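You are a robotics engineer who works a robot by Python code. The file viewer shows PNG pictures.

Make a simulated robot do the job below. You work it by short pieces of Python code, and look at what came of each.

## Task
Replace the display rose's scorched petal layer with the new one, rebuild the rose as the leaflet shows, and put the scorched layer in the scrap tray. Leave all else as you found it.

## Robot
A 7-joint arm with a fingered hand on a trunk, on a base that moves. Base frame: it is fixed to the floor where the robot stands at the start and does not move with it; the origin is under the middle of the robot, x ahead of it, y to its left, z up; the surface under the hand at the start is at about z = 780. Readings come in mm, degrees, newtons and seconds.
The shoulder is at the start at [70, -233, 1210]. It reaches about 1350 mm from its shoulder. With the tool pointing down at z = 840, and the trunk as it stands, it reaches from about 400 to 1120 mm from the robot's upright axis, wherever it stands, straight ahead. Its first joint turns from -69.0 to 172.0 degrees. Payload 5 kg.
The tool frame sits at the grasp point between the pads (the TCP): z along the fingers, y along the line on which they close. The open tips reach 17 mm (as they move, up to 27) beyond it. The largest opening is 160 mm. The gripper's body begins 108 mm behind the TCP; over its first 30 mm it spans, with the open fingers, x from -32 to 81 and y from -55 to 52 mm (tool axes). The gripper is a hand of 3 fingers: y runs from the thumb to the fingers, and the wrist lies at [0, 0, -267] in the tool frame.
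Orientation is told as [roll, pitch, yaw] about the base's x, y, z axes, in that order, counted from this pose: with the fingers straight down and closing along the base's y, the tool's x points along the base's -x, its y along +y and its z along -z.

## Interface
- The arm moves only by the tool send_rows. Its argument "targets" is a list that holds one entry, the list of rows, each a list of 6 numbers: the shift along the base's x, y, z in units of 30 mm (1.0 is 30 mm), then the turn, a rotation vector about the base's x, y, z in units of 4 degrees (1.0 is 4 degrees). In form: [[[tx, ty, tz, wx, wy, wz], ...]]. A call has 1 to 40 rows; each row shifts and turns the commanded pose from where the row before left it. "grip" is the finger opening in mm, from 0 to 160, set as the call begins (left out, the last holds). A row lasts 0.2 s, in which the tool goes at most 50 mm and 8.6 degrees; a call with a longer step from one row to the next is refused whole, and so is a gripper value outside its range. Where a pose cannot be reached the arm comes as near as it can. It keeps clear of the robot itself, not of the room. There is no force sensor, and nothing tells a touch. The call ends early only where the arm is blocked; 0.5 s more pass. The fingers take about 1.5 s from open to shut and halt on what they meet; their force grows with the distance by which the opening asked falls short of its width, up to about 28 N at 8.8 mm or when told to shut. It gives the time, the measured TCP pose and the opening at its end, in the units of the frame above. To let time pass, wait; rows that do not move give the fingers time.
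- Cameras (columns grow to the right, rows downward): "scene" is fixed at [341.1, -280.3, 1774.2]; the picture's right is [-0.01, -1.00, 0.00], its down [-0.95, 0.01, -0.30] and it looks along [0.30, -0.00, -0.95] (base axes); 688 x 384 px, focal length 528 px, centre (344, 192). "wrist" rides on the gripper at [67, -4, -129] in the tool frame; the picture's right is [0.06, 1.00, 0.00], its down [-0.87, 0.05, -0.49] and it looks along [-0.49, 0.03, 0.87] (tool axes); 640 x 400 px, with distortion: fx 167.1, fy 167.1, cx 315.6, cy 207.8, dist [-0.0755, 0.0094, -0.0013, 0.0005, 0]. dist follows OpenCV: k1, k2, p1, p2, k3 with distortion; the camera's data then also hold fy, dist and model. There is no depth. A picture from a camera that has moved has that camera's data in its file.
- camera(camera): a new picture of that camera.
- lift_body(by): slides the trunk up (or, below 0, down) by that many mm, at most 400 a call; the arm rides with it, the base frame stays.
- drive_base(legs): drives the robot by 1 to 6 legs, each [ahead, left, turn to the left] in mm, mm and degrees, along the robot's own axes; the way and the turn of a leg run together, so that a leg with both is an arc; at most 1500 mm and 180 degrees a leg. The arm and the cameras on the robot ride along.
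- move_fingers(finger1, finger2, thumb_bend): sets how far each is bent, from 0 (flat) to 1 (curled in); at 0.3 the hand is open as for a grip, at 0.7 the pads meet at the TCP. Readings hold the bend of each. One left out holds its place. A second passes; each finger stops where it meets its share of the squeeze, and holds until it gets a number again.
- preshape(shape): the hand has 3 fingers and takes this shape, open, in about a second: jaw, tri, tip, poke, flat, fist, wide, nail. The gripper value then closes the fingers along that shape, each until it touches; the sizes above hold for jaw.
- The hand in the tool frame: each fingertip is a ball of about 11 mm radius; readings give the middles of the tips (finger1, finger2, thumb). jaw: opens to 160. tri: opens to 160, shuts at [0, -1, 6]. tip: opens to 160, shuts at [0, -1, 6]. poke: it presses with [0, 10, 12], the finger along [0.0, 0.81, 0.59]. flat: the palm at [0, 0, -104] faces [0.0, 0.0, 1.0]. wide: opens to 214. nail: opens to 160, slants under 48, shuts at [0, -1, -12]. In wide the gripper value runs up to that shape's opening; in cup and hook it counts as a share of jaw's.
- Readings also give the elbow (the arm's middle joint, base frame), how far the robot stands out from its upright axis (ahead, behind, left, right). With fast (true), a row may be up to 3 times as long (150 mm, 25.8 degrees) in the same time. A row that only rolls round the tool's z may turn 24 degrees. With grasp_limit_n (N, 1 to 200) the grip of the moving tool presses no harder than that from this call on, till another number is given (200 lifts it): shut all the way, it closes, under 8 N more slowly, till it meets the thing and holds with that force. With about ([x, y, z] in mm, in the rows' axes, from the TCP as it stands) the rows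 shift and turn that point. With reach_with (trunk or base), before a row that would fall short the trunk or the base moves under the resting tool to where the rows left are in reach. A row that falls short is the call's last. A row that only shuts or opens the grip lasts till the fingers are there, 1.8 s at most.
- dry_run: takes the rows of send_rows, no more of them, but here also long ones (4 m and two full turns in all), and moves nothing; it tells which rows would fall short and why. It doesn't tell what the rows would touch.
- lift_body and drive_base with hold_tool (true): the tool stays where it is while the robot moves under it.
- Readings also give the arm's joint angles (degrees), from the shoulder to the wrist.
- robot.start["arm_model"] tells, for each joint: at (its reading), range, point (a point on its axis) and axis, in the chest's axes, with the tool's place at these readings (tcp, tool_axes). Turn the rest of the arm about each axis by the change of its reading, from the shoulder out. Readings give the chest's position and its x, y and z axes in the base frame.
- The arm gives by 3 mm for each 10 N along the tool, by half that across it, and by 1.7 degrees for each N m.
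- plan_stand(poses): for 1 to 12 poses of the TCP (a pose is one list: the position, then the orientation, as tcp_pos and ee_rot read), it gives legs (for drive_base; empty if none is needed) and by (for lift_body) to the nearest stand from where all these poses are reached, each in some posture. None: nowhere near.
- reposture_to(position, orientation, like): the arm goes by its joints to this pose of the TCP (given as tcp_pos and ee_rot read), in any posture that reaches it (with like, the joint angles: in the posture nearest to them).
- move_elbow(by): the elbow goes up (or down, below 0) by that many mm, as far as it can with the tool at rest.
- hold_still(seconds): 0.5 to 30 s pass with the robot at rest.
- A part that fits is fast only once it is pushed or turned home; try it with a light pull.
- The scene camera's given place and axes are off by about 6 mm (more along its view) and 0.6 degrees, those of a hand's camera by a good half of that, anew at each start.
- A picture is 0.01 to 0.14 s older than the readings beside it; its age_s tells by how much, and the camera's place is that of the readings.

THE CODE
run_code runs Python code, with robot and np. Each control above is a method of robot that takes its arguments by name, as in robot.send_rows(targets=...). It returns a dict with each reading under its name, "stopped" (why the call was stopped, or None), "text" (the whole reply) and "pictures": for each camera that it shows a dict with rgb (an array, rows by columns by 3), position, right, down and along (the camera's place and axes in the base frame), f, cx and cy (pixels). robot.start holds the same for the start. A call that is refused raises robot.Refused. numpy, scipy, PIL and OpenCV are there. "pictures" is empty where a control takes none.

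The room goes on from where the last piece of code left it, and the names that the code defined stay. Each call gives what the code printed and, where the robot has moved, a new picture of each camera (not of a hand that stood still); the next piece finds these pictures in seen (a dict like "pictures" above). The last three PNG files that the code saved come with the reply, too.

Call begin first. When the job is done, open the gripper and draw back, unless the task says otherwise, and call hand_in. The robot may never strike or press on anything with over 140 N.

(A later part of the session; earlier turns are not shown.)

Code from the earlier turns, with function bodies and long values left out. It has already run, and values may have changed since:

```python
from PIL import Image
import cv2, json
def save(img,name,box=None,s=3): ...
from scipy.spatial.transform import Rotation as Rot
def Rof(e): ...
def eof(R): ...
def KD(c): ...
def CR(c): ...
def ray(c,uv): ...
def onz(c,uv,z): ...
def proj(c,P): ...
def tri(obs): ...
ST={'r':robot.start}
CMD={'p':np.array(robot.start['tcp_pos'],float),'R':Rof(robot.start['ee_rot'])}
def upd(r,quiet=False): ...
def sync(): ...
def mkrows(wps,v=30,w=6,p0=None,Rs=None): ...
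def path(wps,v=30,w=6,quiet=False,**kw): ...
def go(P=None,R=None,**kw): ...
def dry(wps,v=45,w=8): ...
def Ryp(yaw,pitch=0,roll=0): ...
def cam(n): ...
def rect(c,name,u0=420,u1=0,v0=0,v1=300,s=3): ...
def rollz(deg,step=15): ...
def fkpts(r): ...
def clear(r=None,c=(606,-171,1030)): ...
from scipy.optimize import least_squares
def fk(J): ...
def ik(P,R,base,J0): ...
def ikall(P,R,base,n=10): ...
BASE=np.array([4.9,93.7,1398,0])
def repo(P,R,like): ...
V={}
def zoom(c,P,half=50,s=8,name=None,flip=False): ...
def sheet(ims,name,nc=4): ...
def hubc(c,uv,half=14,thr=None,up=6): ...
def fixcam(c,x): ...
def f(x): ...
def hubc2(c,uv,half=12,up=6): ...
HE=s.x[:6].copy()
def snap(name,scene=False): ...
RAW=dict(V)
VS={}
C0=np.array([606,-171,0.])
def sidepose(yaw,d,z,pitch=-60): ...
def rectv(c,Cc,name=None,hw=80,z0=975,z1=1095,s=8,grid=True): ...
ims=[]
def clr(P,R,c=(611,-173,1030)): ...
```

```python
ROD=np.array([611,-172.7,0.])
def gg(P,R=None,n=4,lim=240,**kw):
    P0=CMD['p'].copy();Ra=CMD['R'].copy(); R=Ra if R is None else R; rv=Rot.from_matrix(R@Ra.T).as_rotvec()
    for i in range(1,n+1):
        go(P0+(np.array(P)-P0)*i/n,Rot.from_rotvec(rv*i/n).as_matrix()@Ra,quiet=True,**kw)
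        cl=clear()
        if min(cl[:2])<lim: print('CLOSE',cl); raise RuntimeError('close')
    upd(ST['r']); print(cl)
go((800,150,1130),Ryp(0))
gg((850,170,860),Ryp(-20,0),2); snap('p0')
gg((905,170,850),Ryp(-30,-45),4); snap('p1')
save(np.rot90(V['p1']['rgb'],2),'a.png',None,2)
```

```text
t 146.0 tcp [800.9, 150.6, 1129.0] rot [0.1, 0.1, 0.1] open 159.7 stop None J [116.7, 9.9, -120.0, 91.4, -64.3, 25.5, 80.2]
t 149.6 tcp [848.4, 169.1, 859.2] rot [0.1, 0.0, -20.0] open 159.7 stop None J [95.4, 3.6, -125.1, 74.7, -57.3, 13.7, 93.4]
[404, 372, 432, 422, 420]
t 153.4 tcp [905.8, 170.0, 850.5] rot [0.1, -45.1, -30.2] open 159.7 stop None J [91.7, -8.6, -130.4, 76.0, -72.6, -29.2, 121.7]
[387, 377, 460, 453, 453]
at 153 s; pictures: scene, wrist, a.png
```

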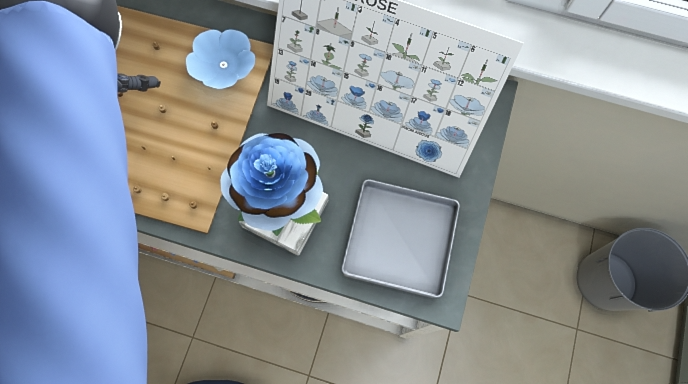

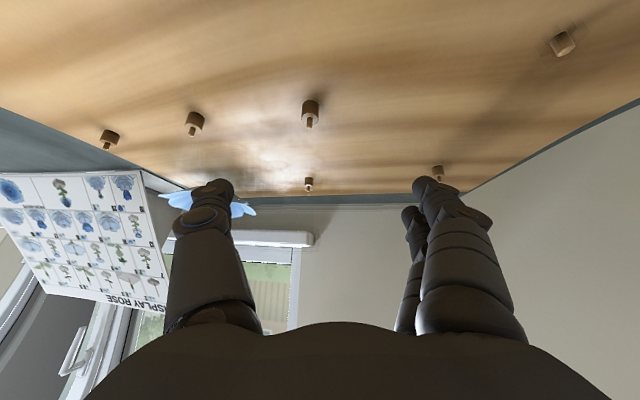

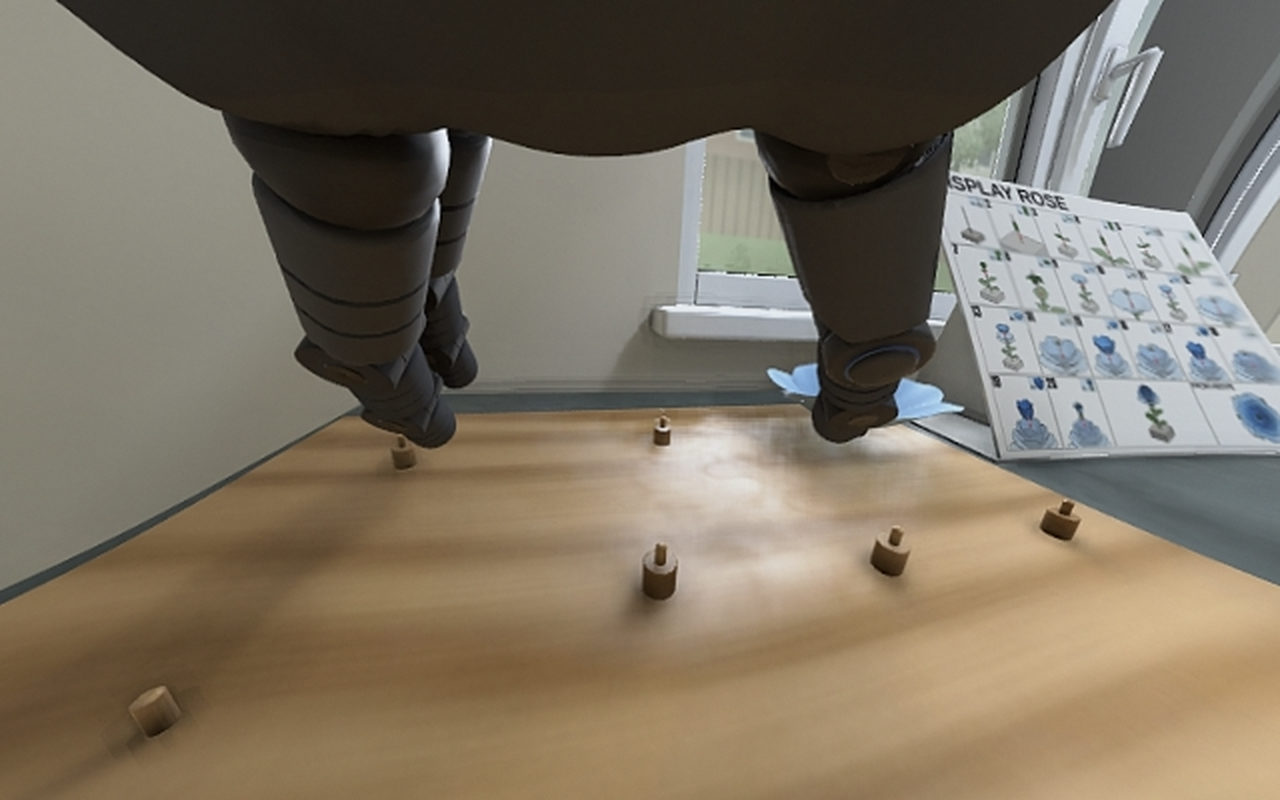

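```python
gg((935,150,826),Ryp(-30,-55),3); snap('p2')
gg((925,190,826),Ryp(0,-50),3); snap('p3')
sheet([zoom(V[k],(868,177,802),30,8) for k in ['p0','p1','p2','p3','b1','b2']],'a.png',3)
for k in ['p0','p1','p2','p3','b1','b2']: print(k,np.round(proj(V[k],(868,177,802))[0])-30)
```

```text
t 155.8 tcp [935.0, 148.3, 825.8] rot [-0.4, -55.0, -29.9] open 159.7 stop None J [85.5, -9.8, -131.8, 68.9, -75.6, -40.3, 121.6]
[342, 336, 458, 455, 455]
t 159.5 tcp [923.0, 190.4, 825.8] rot [0.0, -49.9, -0.3] open 159.7 stop None J [87.5, 4.7, -127.1, 86.2, -43.6, -49.7, 78.1]
[323, 275, 375, 385, 403]
p0 [299. 159.]
p1 [279.  92.]
p2 [284.  91.]
p3 [275. 104.]
b1 [364. 165.]
b2 [418. 116.]
at 159 s; pictures: scene, wrist, a.png
```

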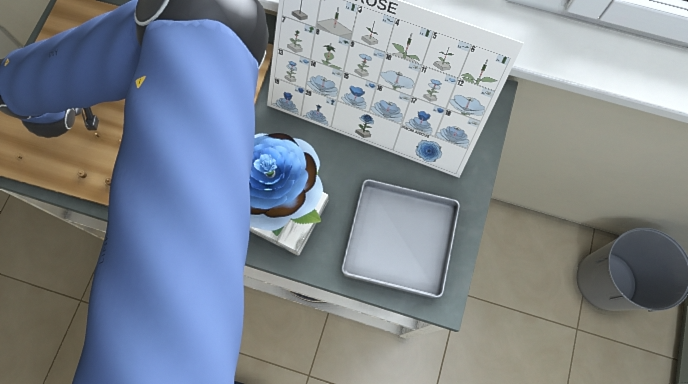

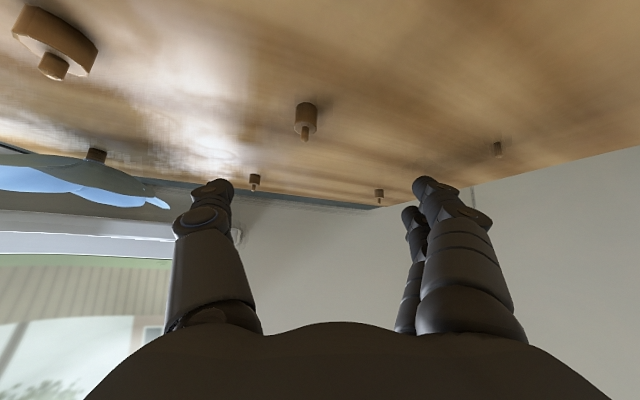

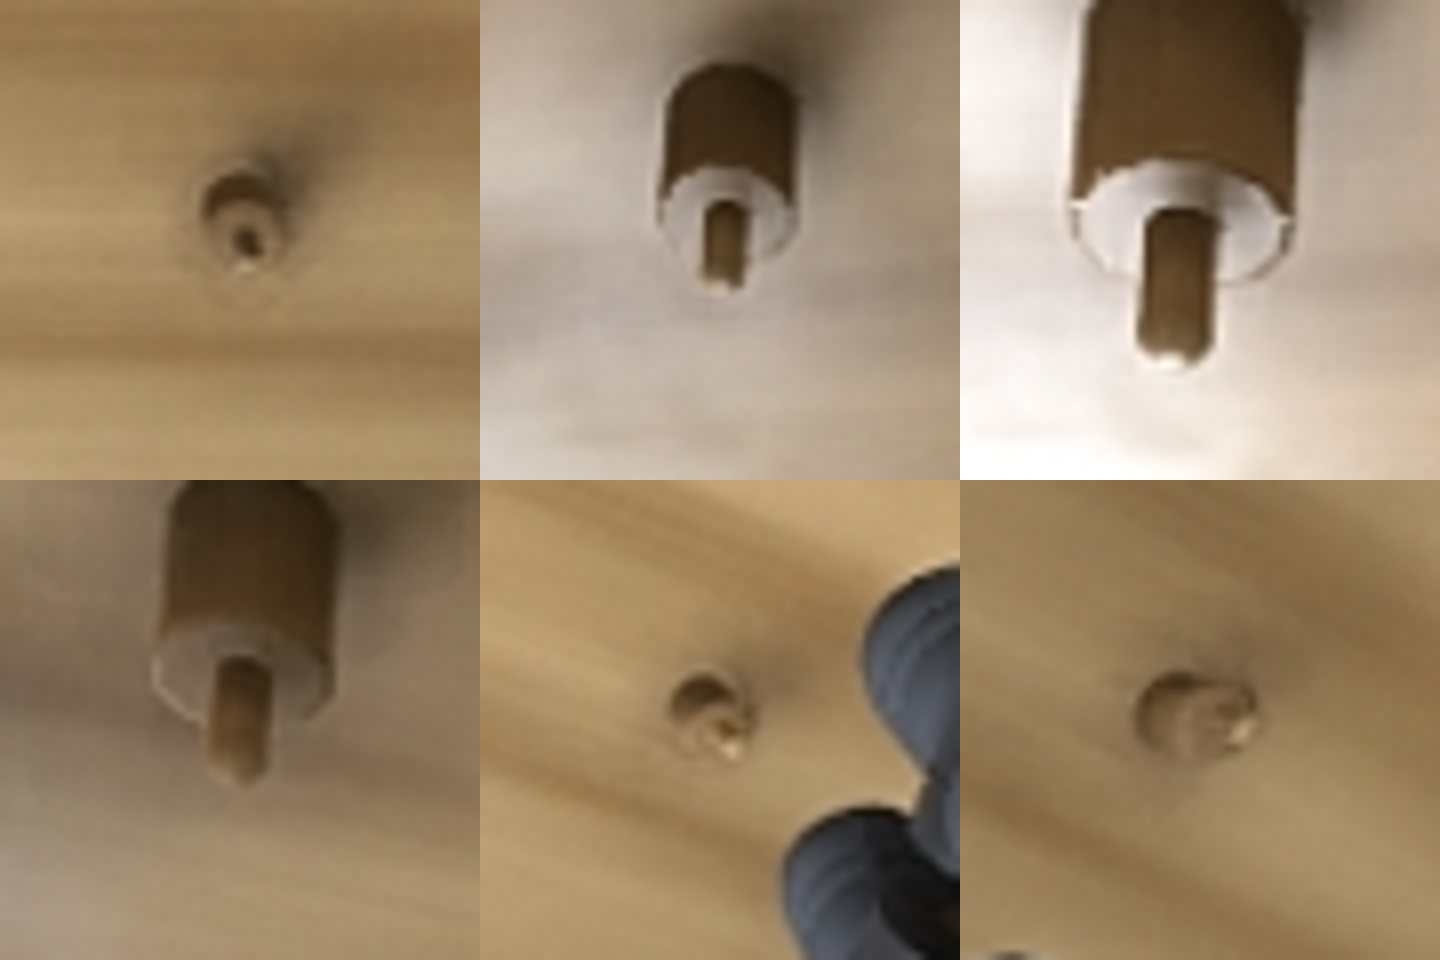

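```python
def zp(k,P,half,s,xy): return (V[k],np.round(proj(V[k],P)[0])-half+(np.array(xy)+.5)/s-.5)
Pq=(868,177,802)
PEG3,e=tri([zp('p0',Pq,30,8,(250,230)),zp('p1',Pq,30,8,(247,218)),zp('p2',Pq,30,8,(223,220)),zp('p3',Pq,30,8,(243,195)),zp('b1',Pq,30,8,(235,245))]);print(PEG3,e)
sheet([rectv(V[k],PEG3,None,15,780,820,12) for k in ['p1','p2','p3']],'a.png',3)
gg((850,170,900),Ryp(0,0),3)
gg((740,90,860),Ryp(0,0),2); snap('w0')
gg((690,90,860),Ryp(0,0),1); snap('w1')
gg((690,100,860),Ryp(60,0),2); snap('w2')
save(V['w0']['rgb'],'b.png',None,2);save(V['w1']['rgb'],'c.png',None,2)
```

```text
[867.67 176.94 799.56] [1.2, 0.6, 1.5, 1.0, 1.6]
cam [779.81 233.17 899.5 ] right [-0.54 -0.84  0.  ]
cam [805.1  214.41 850.22] right [-0.51 -0.86  0.  ]
cam [780.5  183.07 862.43] right [-0.07 -1.    0.  ]
t 163.3 tcp [849.5, 169.4, 900.8] rot [0.3, 0.2, -0.1] open 159.7 stop None J [92.5, 7.3, -112.5, 74.6, -68.9, 8.1, 68.3]
[377, 362, 445, 431, 423]
  ERR [1.3 2.3 0.6]
t 165.3 tcp [740.9, 90.2, 858.0] rot [0.0, -0.1, 0.0] open 159.7 stop None J [93.1, 18.3, -114.5, 96.6, -66.4, -0.1, 77.6]
[375, 297, 313, 300, 297]
t 166.3 tcp [691.1, 89.5, 859.3] rot [0.0, 0.0, 0.0] open 159.7 stop None J [93.6, 19.6, -114.3, 103.9, -66.9, -2.4, 83.1]
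[379, 290, 296, 282, 278]
t 169.2 tcp [690.8, 99.9, 860.4] rot [0.1, 0.0, 60.1] open 159.7 stop None J [97.0, 16.7, -120.5, 103.5, -60.8, -0.1, 24.8]
[407, 309, 303, 289, 286]
at 169 s; pictures: scene, wrist, a.png, b.png, c.png
```

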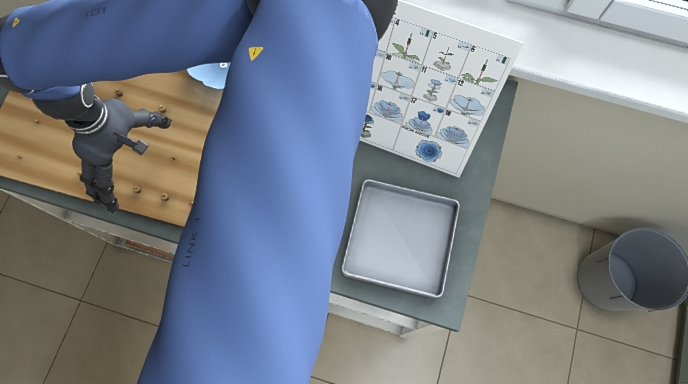

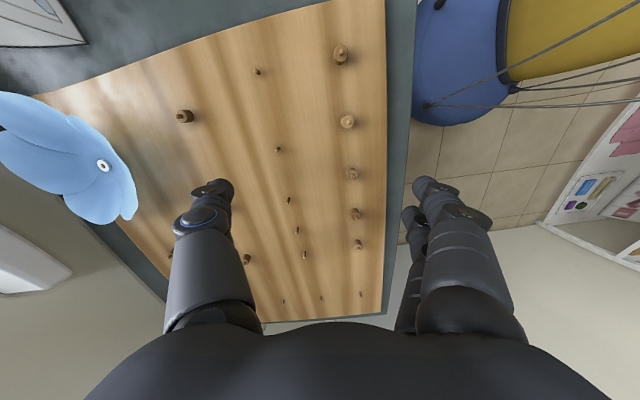

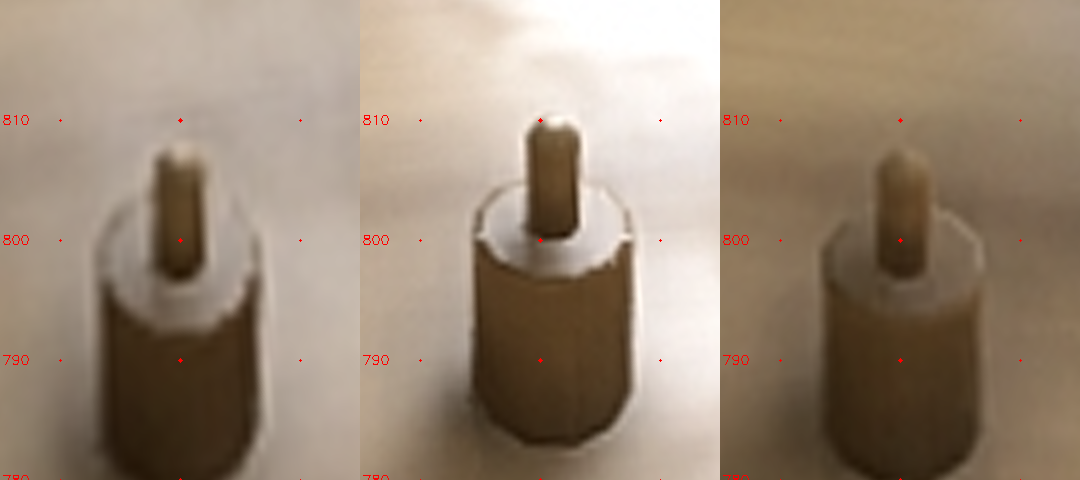

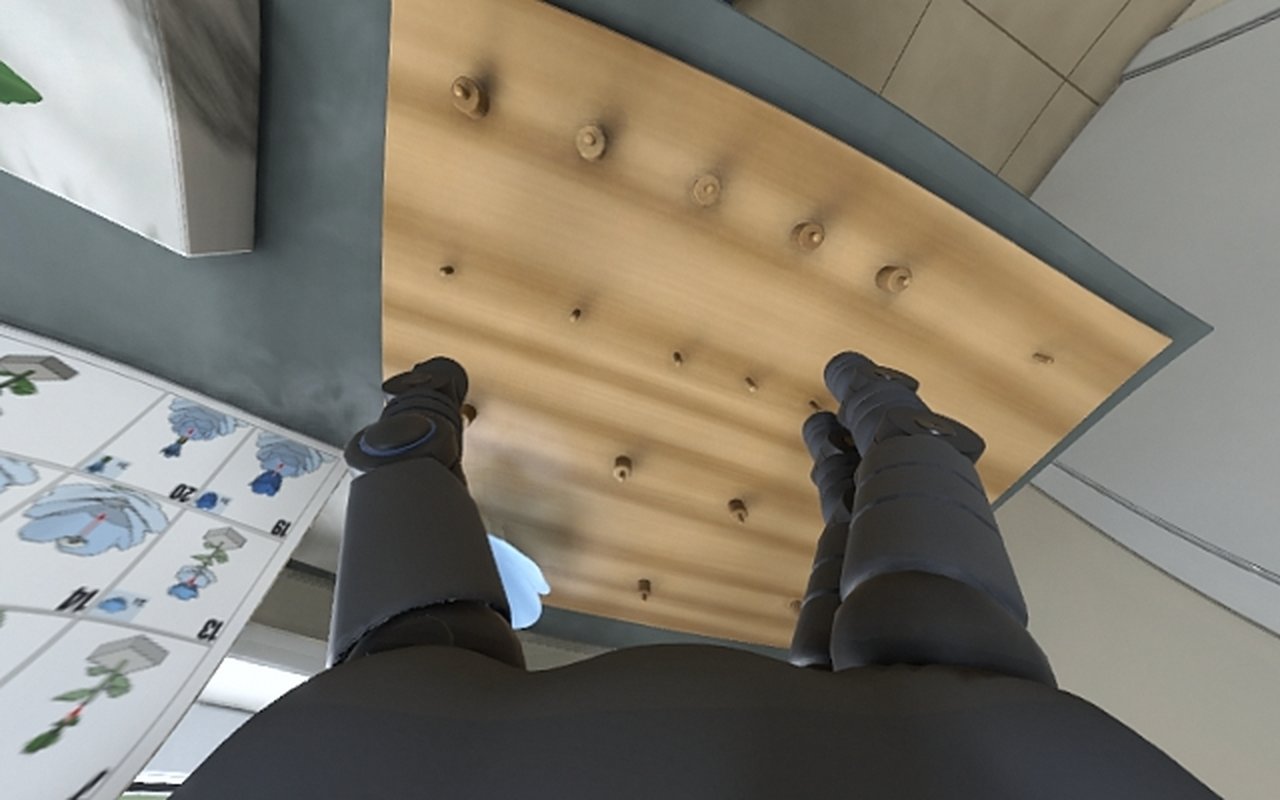

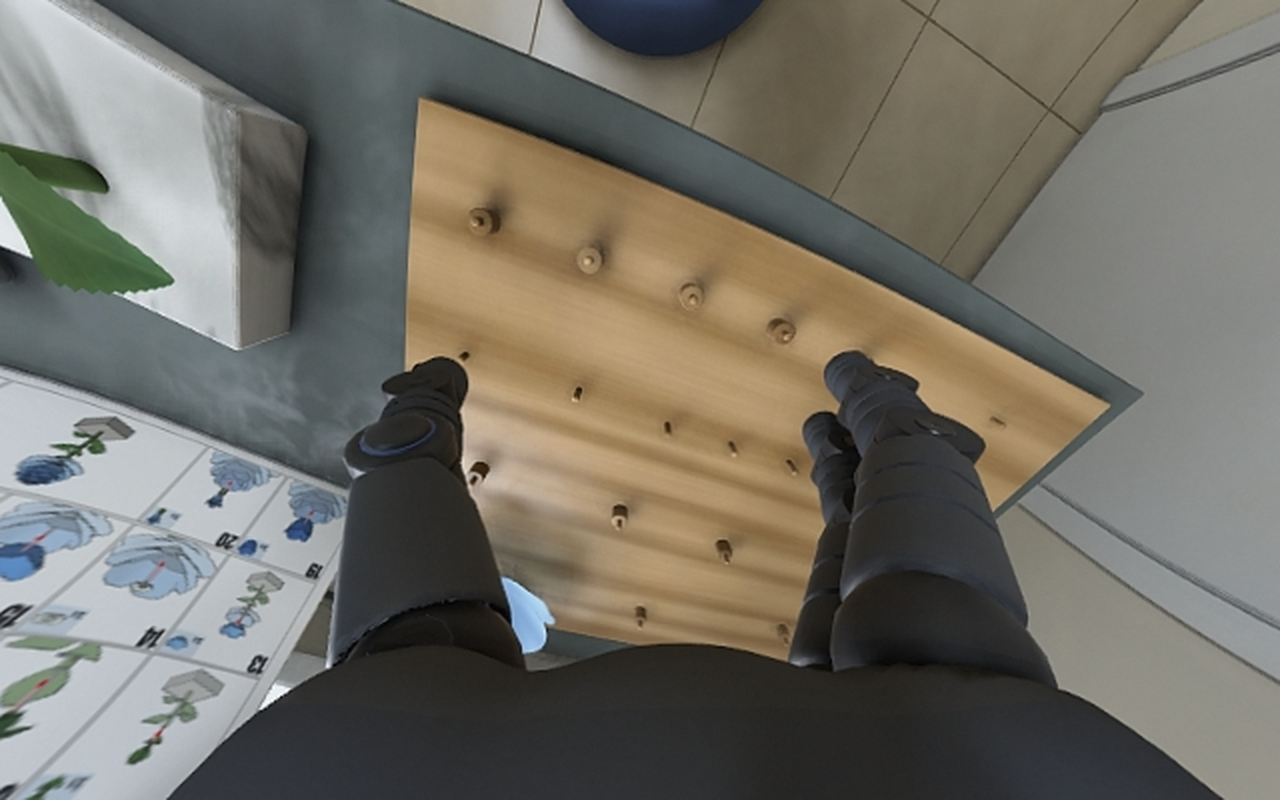

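```python
ZB=787.
def hold(t=0.5): return upd(robot.hold_still(seconds=t),True)
def shot(name,scene=False): hold(0.6); return snap(name,scene)
# camera mount in the tool frame
ts=[];Ms=[]
for k,c in RAW.items():
    ts.append(c['R'].T@(c['position']-c['tcp'])); Ms.append(CR(c)@c['R'])
print(np.mean(ts,0),np.std(ts,0)); print(np.std([Rot.from_matrix(M@Ms[0].T).as_rotvec(degrees=True) for M in Ms],0))
T0=np.mean(ts,0);M0=Rot.from_matrix(np.array(Ms)).mean().as_matrix()
def camat(P,R,c=None,he=None):
    d=dict(c if c is not None else RAW['p0']); d['position']=np.array(P)+R@T0; d['right'],d['down'],d['along']=M0@R.T
    d=fixcam(d,HE if he is None else he); d['tcp']=np.array(P,float); d['R']=R; return d
def gray(c): return cv2.cvtColor(c['rgb'],cv2.COLOR_RGB2GRAY)
go((800,150,900),Ryp(0))
P0=np.array([868,177,860.])
tests=[]
for i,d in enumerate([(-60,0,0),(60,0,0),(0,60,0),(0,-60,0),(0,0,60),(0,0,60)]):
    go(P0+d,Ryp(0),quiet=True); go(P0,quiet=True); shot('t%d'%i); tests.append('t%d'%i)
for i,d in enumerate([(.5,0,0),(1,0,0),(1.5,0,0),(1.5,.5,0),(1.5,1,0),(0,0,0)]):
    go(P0+d,quiet=True); shot('u%d'%i); tests.append('u%d'%i)
for k in tests: print(k,V[k]['cmd']-P0,V[k]['tcp']-P0,V[k]['r']['ee_rot'])
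```

```text
[  67.09   -3.93 -127.98] [0.95 1.22 0.84]
[0.08 0.07 0.05]
t 171.6 tcp [800.6, 149.0, 899.4] rot [0.1, -0.1, -0.2] open 159.7 stop None J [92.0, 11.8, -110.7, 84.6, -69.8, 3.5, 73.2]
  ERR [ 1.6 -2.  -1.6]
  ERR [ 2.3 -1.4 -0.5]
  ERR [ 2.3  1.5 -0.5]
  ERR [ 1.3  2.8 -0.8]
  ERR [-0.4  2.8  0. ]
t0 [0. 0. 0.] [ 1.2 -1.8 -1.6] [0.1, 0.1, -0.1]
t1 [0. 0. 0.] [ 2.7  1.  -0.5] [0.2, 0.2, -0.1]
t2 [0. 0. 0.] [-0.2  1.7 -0.2] [0.3, 0.1, -0.1]
t3 [0. 0. 0.] [1.  0.8 1.2] [0.1, 0.1, -0.1]
t4 [0. 0. 0.] [0.  1.9 0.1] [0.2, 0.1, 0.0]
t5 [0. 0. 0.] [ 1.8  1.1 -1.1] [0.1, 0.1, 0.0]
u0 [0.5 0.  0. ] [ 1.9  1.3 -1.3] [0.1, 0.1, 0.0]
u1 [1. 0. 0.] [ 1.7 -0.1 -1.5] [0.1, 0.1, 0.0]
u2 [1.5 0.  0. ] [ 1.8 -0.1 -1.5] [0.1, 0.1, 0.0]
u3 [1.5 0.5 0. ] [ 1.8 -0.1 -1.5] [0.1, 0.1, 0.0]
u4 [1.5 1.  0. ] [ 2.6  2.4 -0.2] [0.1, 0.1, 0.0]
u5 [0. 0. 0.] [ 1.5 -0.7 -0.5] [0.3, 0.2, 0.0]
at 191 s; pictures: scene, wrist
```

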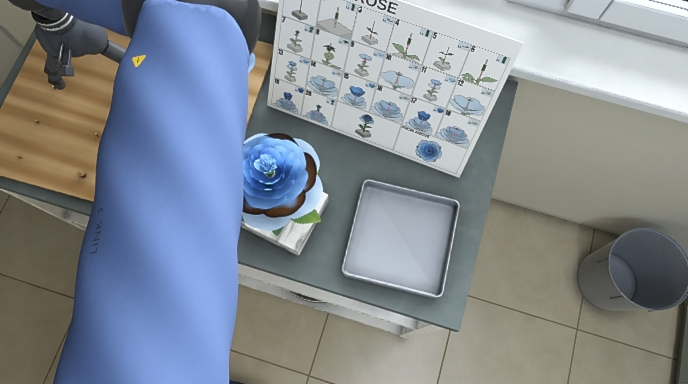

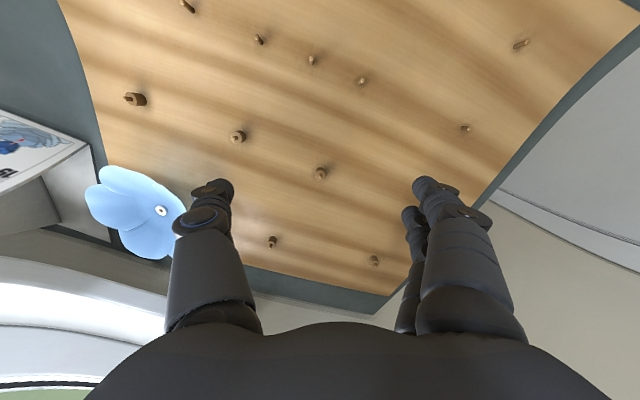

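```python
def track(ca,cb,mask,n=300,win=15,q=0.005):
    ga,gb=gray(ca),gray(cb)
    pa=cv2.goodFeaturesToTrack(ga,n,q,6,mask=mask.astype(np.uint8))
    pb,st,er=cv2.calcOpticalFlowPyrLK(ga,gb,pa,None,winSize=(win,win),maxLevel=2,criteria=(3,50,0.001))
    pc,st2,_=cv2.calcOpticalFlowPyrLK(gb,ga,pb,None,winSize=(win,win),maxLevel=2,criteria=(3,50,0.001))
    ok=(st[:,0]>0)&(st2[:,0]>0)&(np.linalg.norm(pc-pa,axis=2)[:,0]<0.3)
    return pa[ok,0],pb[ok,0]
ref=camat(P0,Ryp(0),V['t0'])
m=np.zeros((400,640),np.uint8); cv2.fillPoly(m,[np.array([(45,8),(632,8),(632,40),(500,185),(410,160),(390,200),(385,300),(260,270),(245,170),(180,170),(85,180)])],1)
for k in tests[1:]:
    pa,pb=track(ref,V[k],m)
    X=np.array([onz(ref,q,ZB+3) for q in pa])
    def f(x): return (proj(camat(P0+x[:3],Rot.from_rotvec(x[3:],degrees=True).as_matrix()@Ryp(0)),X)-pb).ravel()
    s=least_squares(f,np.zeros(6),loss='soft_l1',f_scale=0.1)
    print(k,len(pa),'vis',s.x,'cmd',V[k]['cmd']-P0,'cam',RAW[k]['position']-RAW['t0']['position'],'rms',np.median(abs(s.fun)).round(2))
```

```text
t1 76 vis [ 0.77  1.52  1.59  0.03  0.01 -0.03] cmd [0. 0. 0.] cam [0.8 2.3 0.1] rms 0.17
t2 46 vis [-1.15  3.52  1.08  0.   -0.07 -0.04] cmd [0. 0. 0.] cam [0.1 2.3 0.5] rms 0.18
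t3 55 vis [-0.21  2.64  3.01 -0.03  0.02 -0.  ] cmd [0. 0. 0.] cam [-0.1  1.   1.4] rms 0.21
t4 80 vis [ 0.09  3.2   0.16  0.02  0.05 -0.  ] cmd [0. 0. 0.] cam [ 1.1  2.8 -0.3] rms 0.13
t5 75 vis [ 0.89  1.3   1.8   0.04 -0.04  0.02] cmd [0. 0. 0.] cam [1.  1.4 1.3] rms 0.15
u0 55 vis [ 1.05  1.45  1.59  0.07  0.02 -0.01] cmd [0.5 0.  0. ] cam [1.1 1.6 1. ] rms 0.17
u1 56 vis [ 1.26  1.83  0.97 -0.02  0.02 -0.  ] cmd [1. 0. 0.] cam [0.8 1.2 0.1] rms 0.15
u2 48 vis [ 1.41  1.78  1.19  0.04  0.1  -0.01] cmd [1.5 0.  0. ] cam [0.9 1.2 0.1] rms 0.18
u3 34 vis [ 1.63  2.08  1.37  0.05  0.28 -0.04] cmd [1.5 0.5 0. ] cam [0.9 1.2 0.1] rms 0.26
u4 41 vis [1.39 3.19 0.96 0.04 0.05 0.04] cmd [1.5 1.  0. ] cam [ 1.5  2.4 -0.5] rms 0.17
u5 76 vis [-0.27  1.22  1.16 -0.   -0.02 -0.01] cmd [0. 0. 0.] cam [-0.1 -0.1  0.2] rms 0.17
at 191 s; pictures: none, as the robot has not moved
```

```python
def ortho(c,Cc,z,hw=85,s=6,name=None,grid=True,rings=(),step=30):
    # picture: up = +x, left = +y
    U,Wv=np.meshgrid(np.arange(-hw,hw,1/s)+.5/s,np.arange(-hw,hw,1/s)+.5/s)
    P=np.stack([Cc[0]-Wv,Cc[1]-U,np.full(U.shape,z,float)],-1)
    uv=proj(c,P.reshape(-1,3)).reshape(*U.shape,2).astype(np.float32)
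    im=cv2.remap(c['rgb'],uv[...,0],uv[...,1],cv2.INTER_CUBIC).copy()
    if grid:
        cv2.drawMarker(im,(int(hw*s),int(hw*s)),(255,0,0),0,8,1)
        for r in rings:
            for a in range(0,360,10):
                q=(int(round((hw-r*np.sin(np.radians(a)))*s)),int(round((hw-r*np.cos(np.radians(a)))*s)))
                cv2.circle(im,q,2 if a%30==0 else 1,(255,0,0),-1)
                if r==rings[-1] and a%step==0: cv2.putText(im,str(a),(q[0]+3,q[1]-3),0,0.4,(255,0,0),1)
    im=Image.fromarray(im)
    if name: im.save(name)
    return im
go((800,100,1130),Ryp(0))
go((683,-163,1092),Ryp(0)); shot('top0'); print(V['top0']['position'])
ortho(V['top0'],ROD,1052,48,11,'a.png',rings=(14,28,39))
ortho(V['top0'],ROD,1022,90,6,'b.png',rings=(63,80))
rectv(V['r5'],ROD,'c.png',90,900,1080,6)
```

```text
t 193.7 tcp [798.8, 100.8, 1129.8] rot [0.3, 0.0, 0.0] open 159.7 stop None J [112.0, 16.3, -114.5, 93.5, -70.6, 19.7, 76.1]
t 196.1 tcp [681.2, -165.4, 1092.7] rot [0.3, 0.0, -0.1] open 159.7 stop None J [116.9, 44.5, -121.3, 116.9, -71.0, 11.3, 69.2]
  ERR [-1.8 -2.4  0.7]
[ 618.06 -172.74 1224.44]
cam [ 614.26 -435.71 1000.12] right [1.   0.01 0.  ]
at 197 s; pictures: scene, wrist, a.png, b.png, c.png
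```

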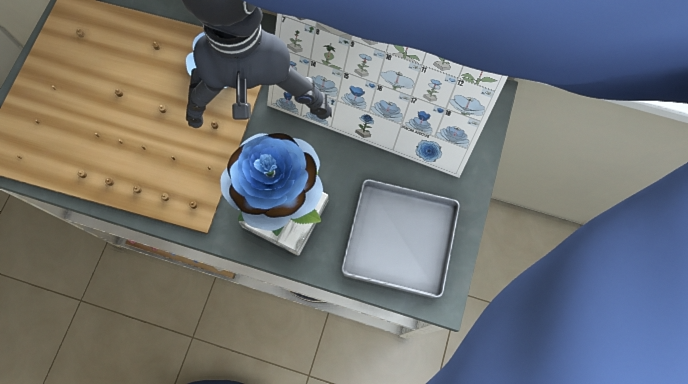

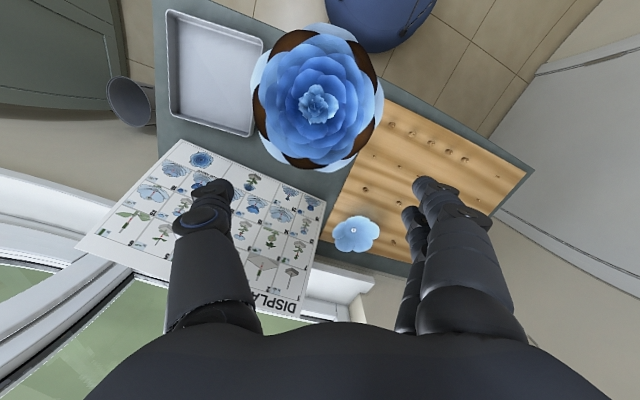

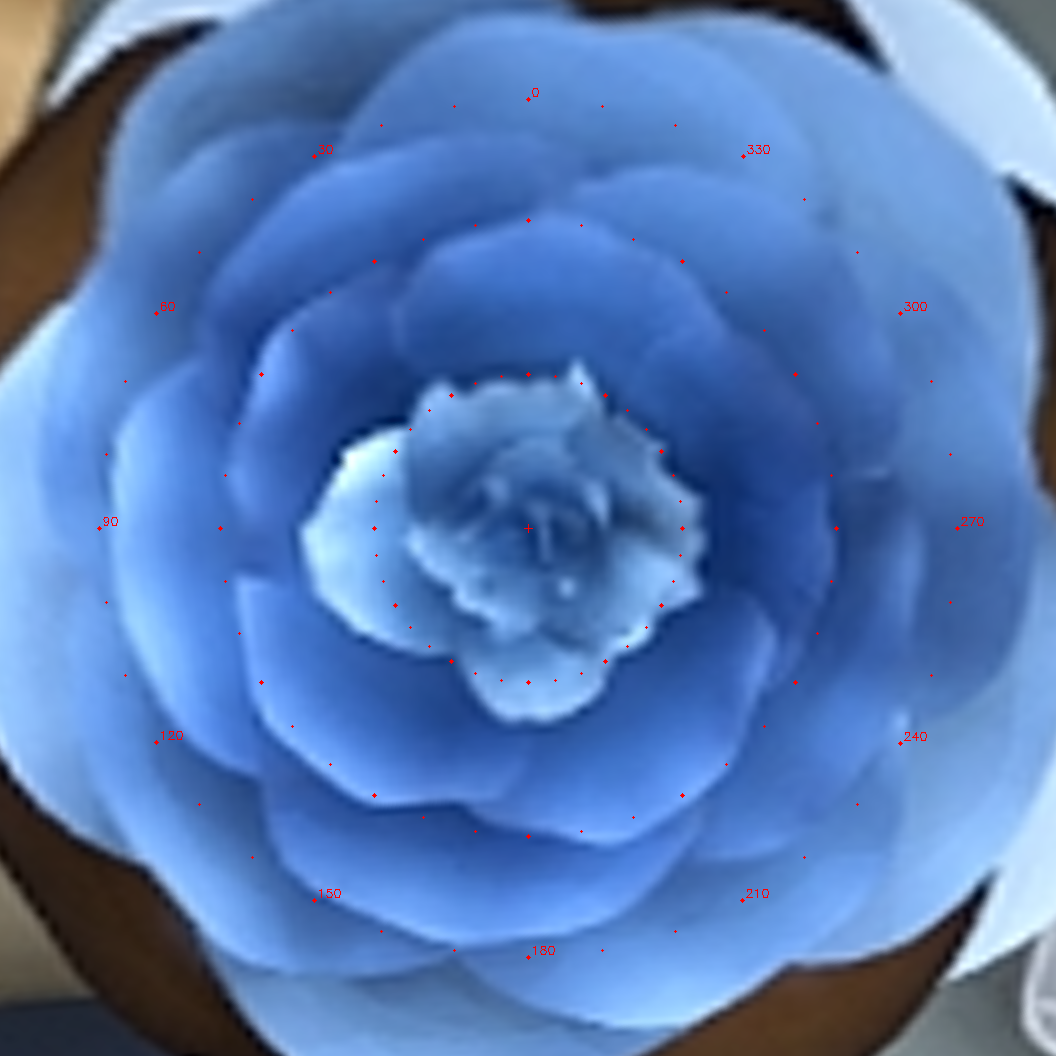

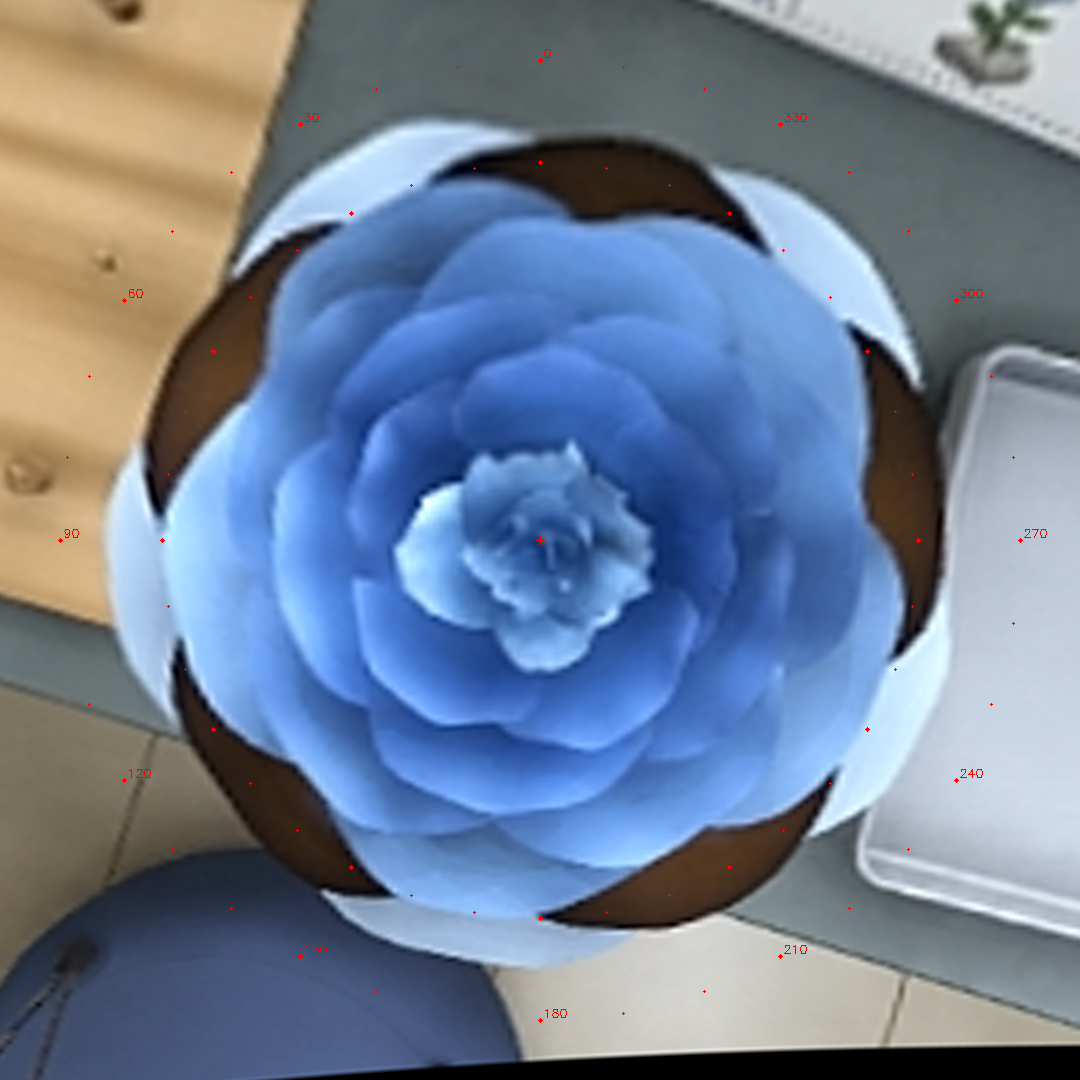

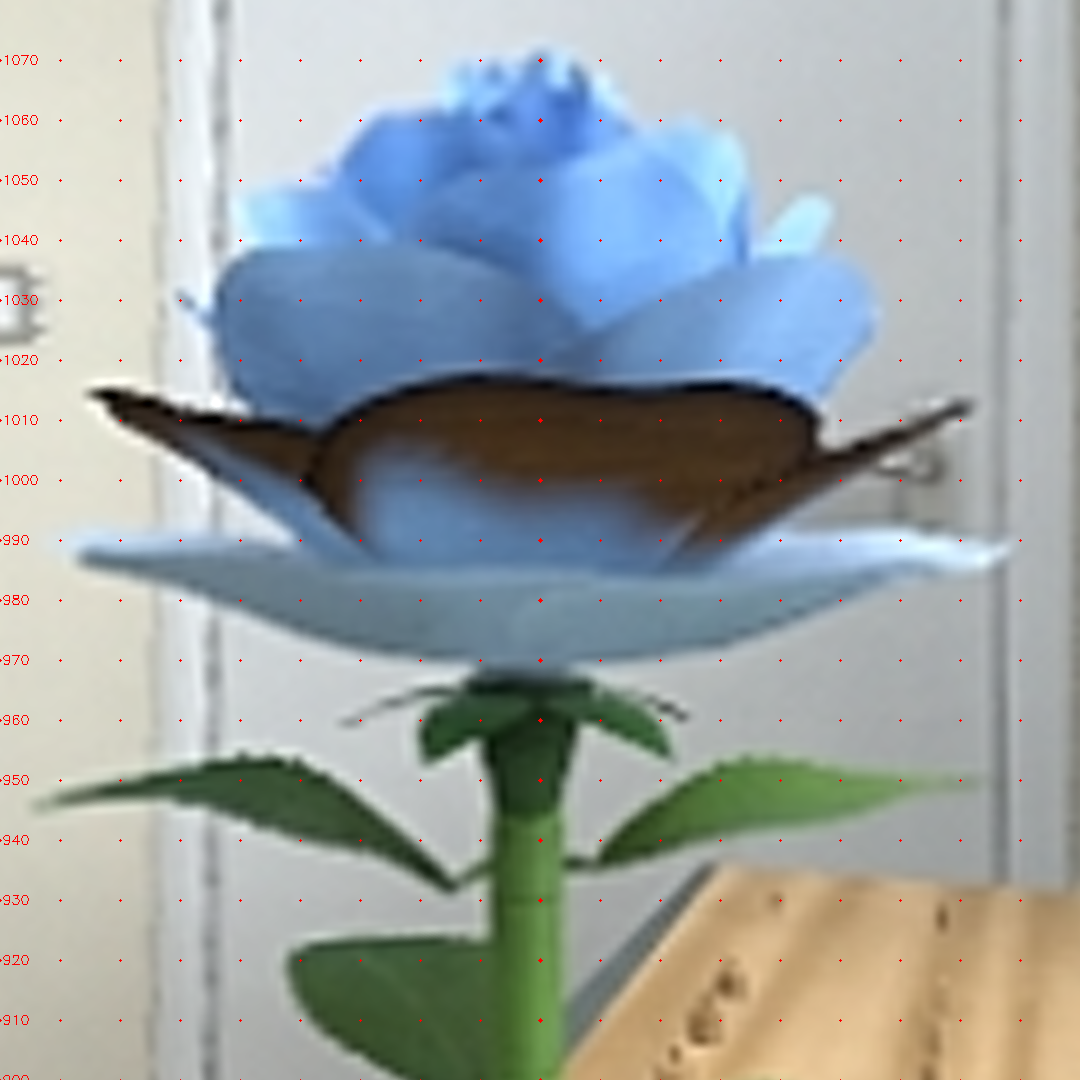

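```python
ROD=np.array([609.8,-173.,0])
def at(P,R,off): return np.array(P,float)-R@np.array(off,float)
RB=Ryp(190)
go((610,-173,1130),Ryp(60),w=8,grip=60)
path([(None,Ryp(130)),(None,RB)],w=8)
go(at(ROD+[0,0,1090],RB,(0,3,0)),RB,v=15,grip=44)
c=shot('bud_h',True); print(c['r']['fingertips'])
def mark(im,c,Ps,org,s,col=(255,0,0),r=3):
    a=np.array(im)
    for q in proj(c,Ps): cv2.circle(a,(int(round((q[0]-org[0]+.5)*s)),int(round((q[1]-org[1]+.5)*s))),r,col,1 if r>2 else -1)
    return Image.fromarray(a)
def zm(c,P,half,s,Ps=None,r=3):
    uv=proj(c,P)[0] if len(P)==3 else np.array(P); org=np.round(uv)-half
    im=zoom(c,uv,half,s)
    return im if Ps is None else mark(im,c,Ps,org,s,r=r)
zm(c,ROD+[0,0,1060],70,7,[ROD+[0,0,z] for z in (1010,1020,1030,1068)]).save('a.png')
zm(VS['bud_h'],(266,160),60,8).save('b.png')
```

```text
t 198.7 tcp [611.5, -173.1, 1131.7] rot [0.1, -0.2, 60.2] open 60.8 stop None J [124.5, 48.1, -122.8, 127.0, -71.9, 13.9, 14.3]
t 202.5 tcp [610.8, -172.3, 1129.3] rot [-0.1, 0.0, -170.1] open 60.4 stop None J [127.9, 46.5, -127.9, 127.2, -68.1, 14.6, -115.0]
t 203.6 tcp [611.1, -170.4, 1091.3] rot [-0.2, 0.0, -170.1] open 41.0 stop None J [124.2, 46.2, -128.4, 127.0, -66.6, 10.9, -114.8]
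[[14.6, 31.9, 6.1], [-14.3, 31.8, 7.3], [0.0, -32.9, 4.7]]
at 204 s; pictures: scene, wrist, a.png, b.png
```

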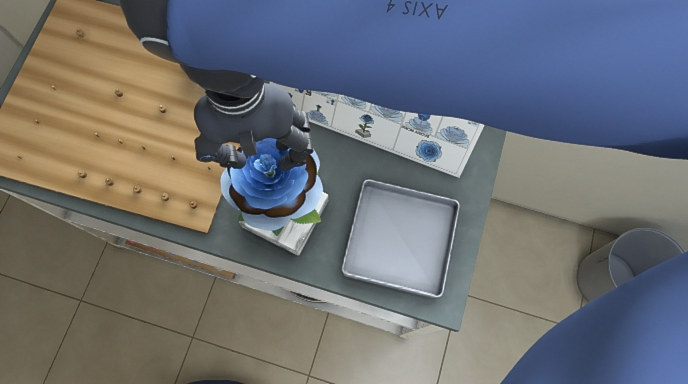

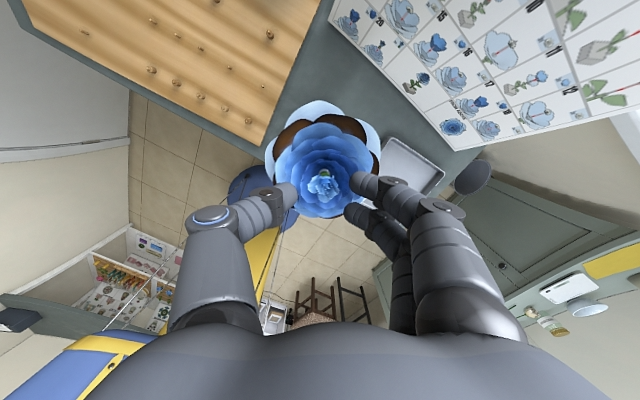

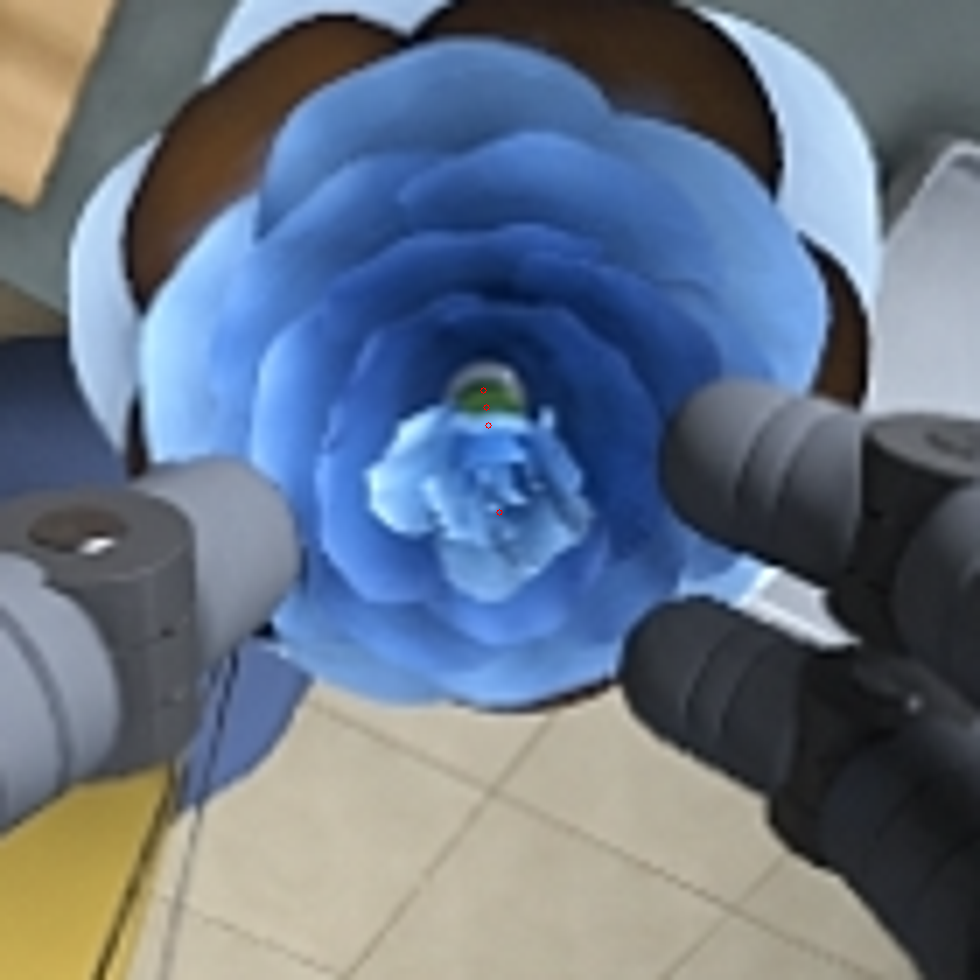

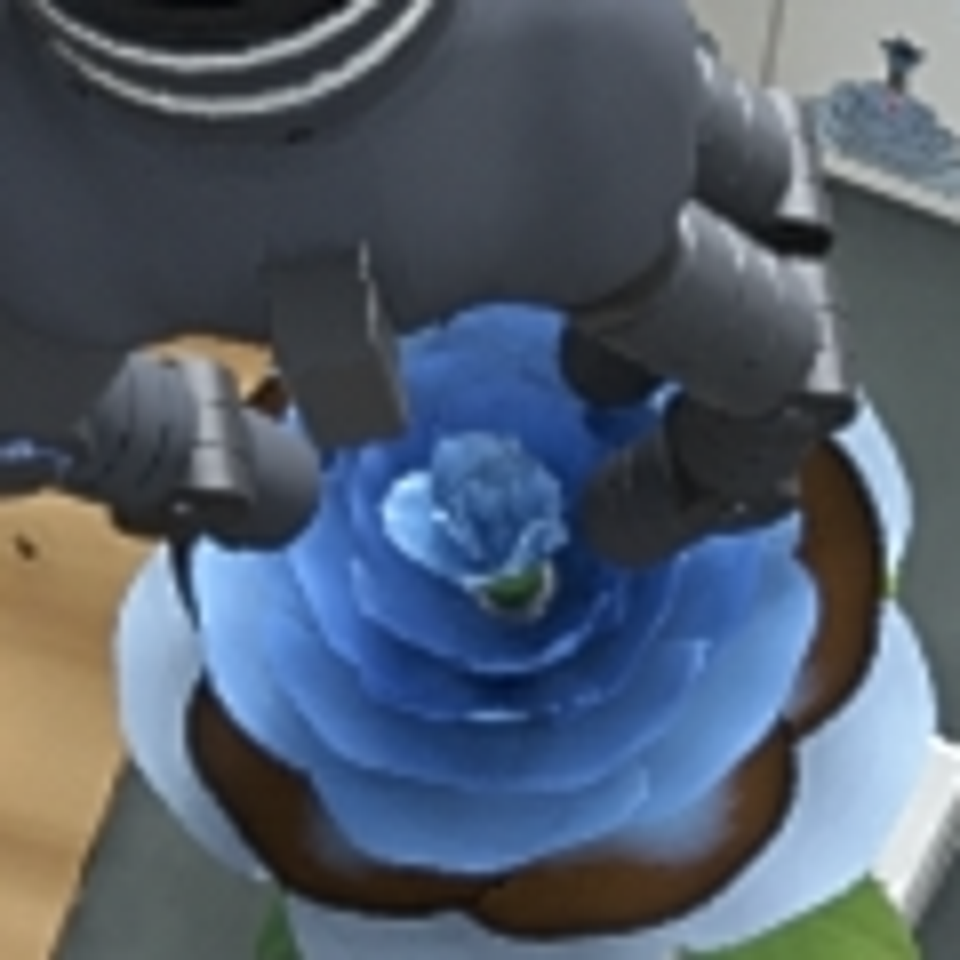

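```python
def grip(g,lim=None,t=0.6):
    kw={} if lim is None else {'grasp_limit_n':lim}
    r=robot.send_rows(targets=[[[0]*6]],grip=g,**kw); upd(r,True); r=hold(t)
    print('grip',g,'->',r['opening'],r['bend'],r['fingertips'],r['tcp_pos'],r['ee_rot']); return r
def dz(d,v=3,**kw): return go(CMD['p']+[0,0,d],None,v=v,**kw)
def dxy(x,y,z=0,v=3,**kw): return go(CMD['p']+[x,y,z],None,v=v,**kw)
dz(-16); grip(34); shot('bud_1',True)
dz(-5,v=2); shot('bud_2',True)
sheet([zoom(V[k],(322,200),60,5) for k in ['bud_1','bud_2']]+[zoom(VS[k],(266,165),50,6) for k in ['bud_1','bud_2']],'a.png',2)
print(ST['r']['fingertips'])
```

```text
t 205.9 tcp [609.9, -169.4, 1074.2] rot [-0.2, 0.0, -170.1] open 42.8 stop None J [120.6, 47.0, -126.0, 126.7, -67.9, 8.8, -115.0]
grip 34 -> 34.5 [0.62, 0.62, 0.61] [[15.4, 26.8, 5.4], [-15.6, 27.2, 6.5], [-0.1, -28.9, 5.0]] [609.9, -169.8, 1073.9] [-0.2, 0.0, -170.1]
t 208.7 tcp [610.5, -168.5, 1068.7] rot [-0.2, -0.1, -170.1] open 34.5 stop None J [120.1, 47.0, -126.1, 126.7, -67.7, 8.3, -115.0]
[[15.4, 26.8, 5.4], [-15.6, 27.2, 6.5], [-0.1, -28.9, 5.0]]
at 209 s; pictures: scene, wrist, a.png
```

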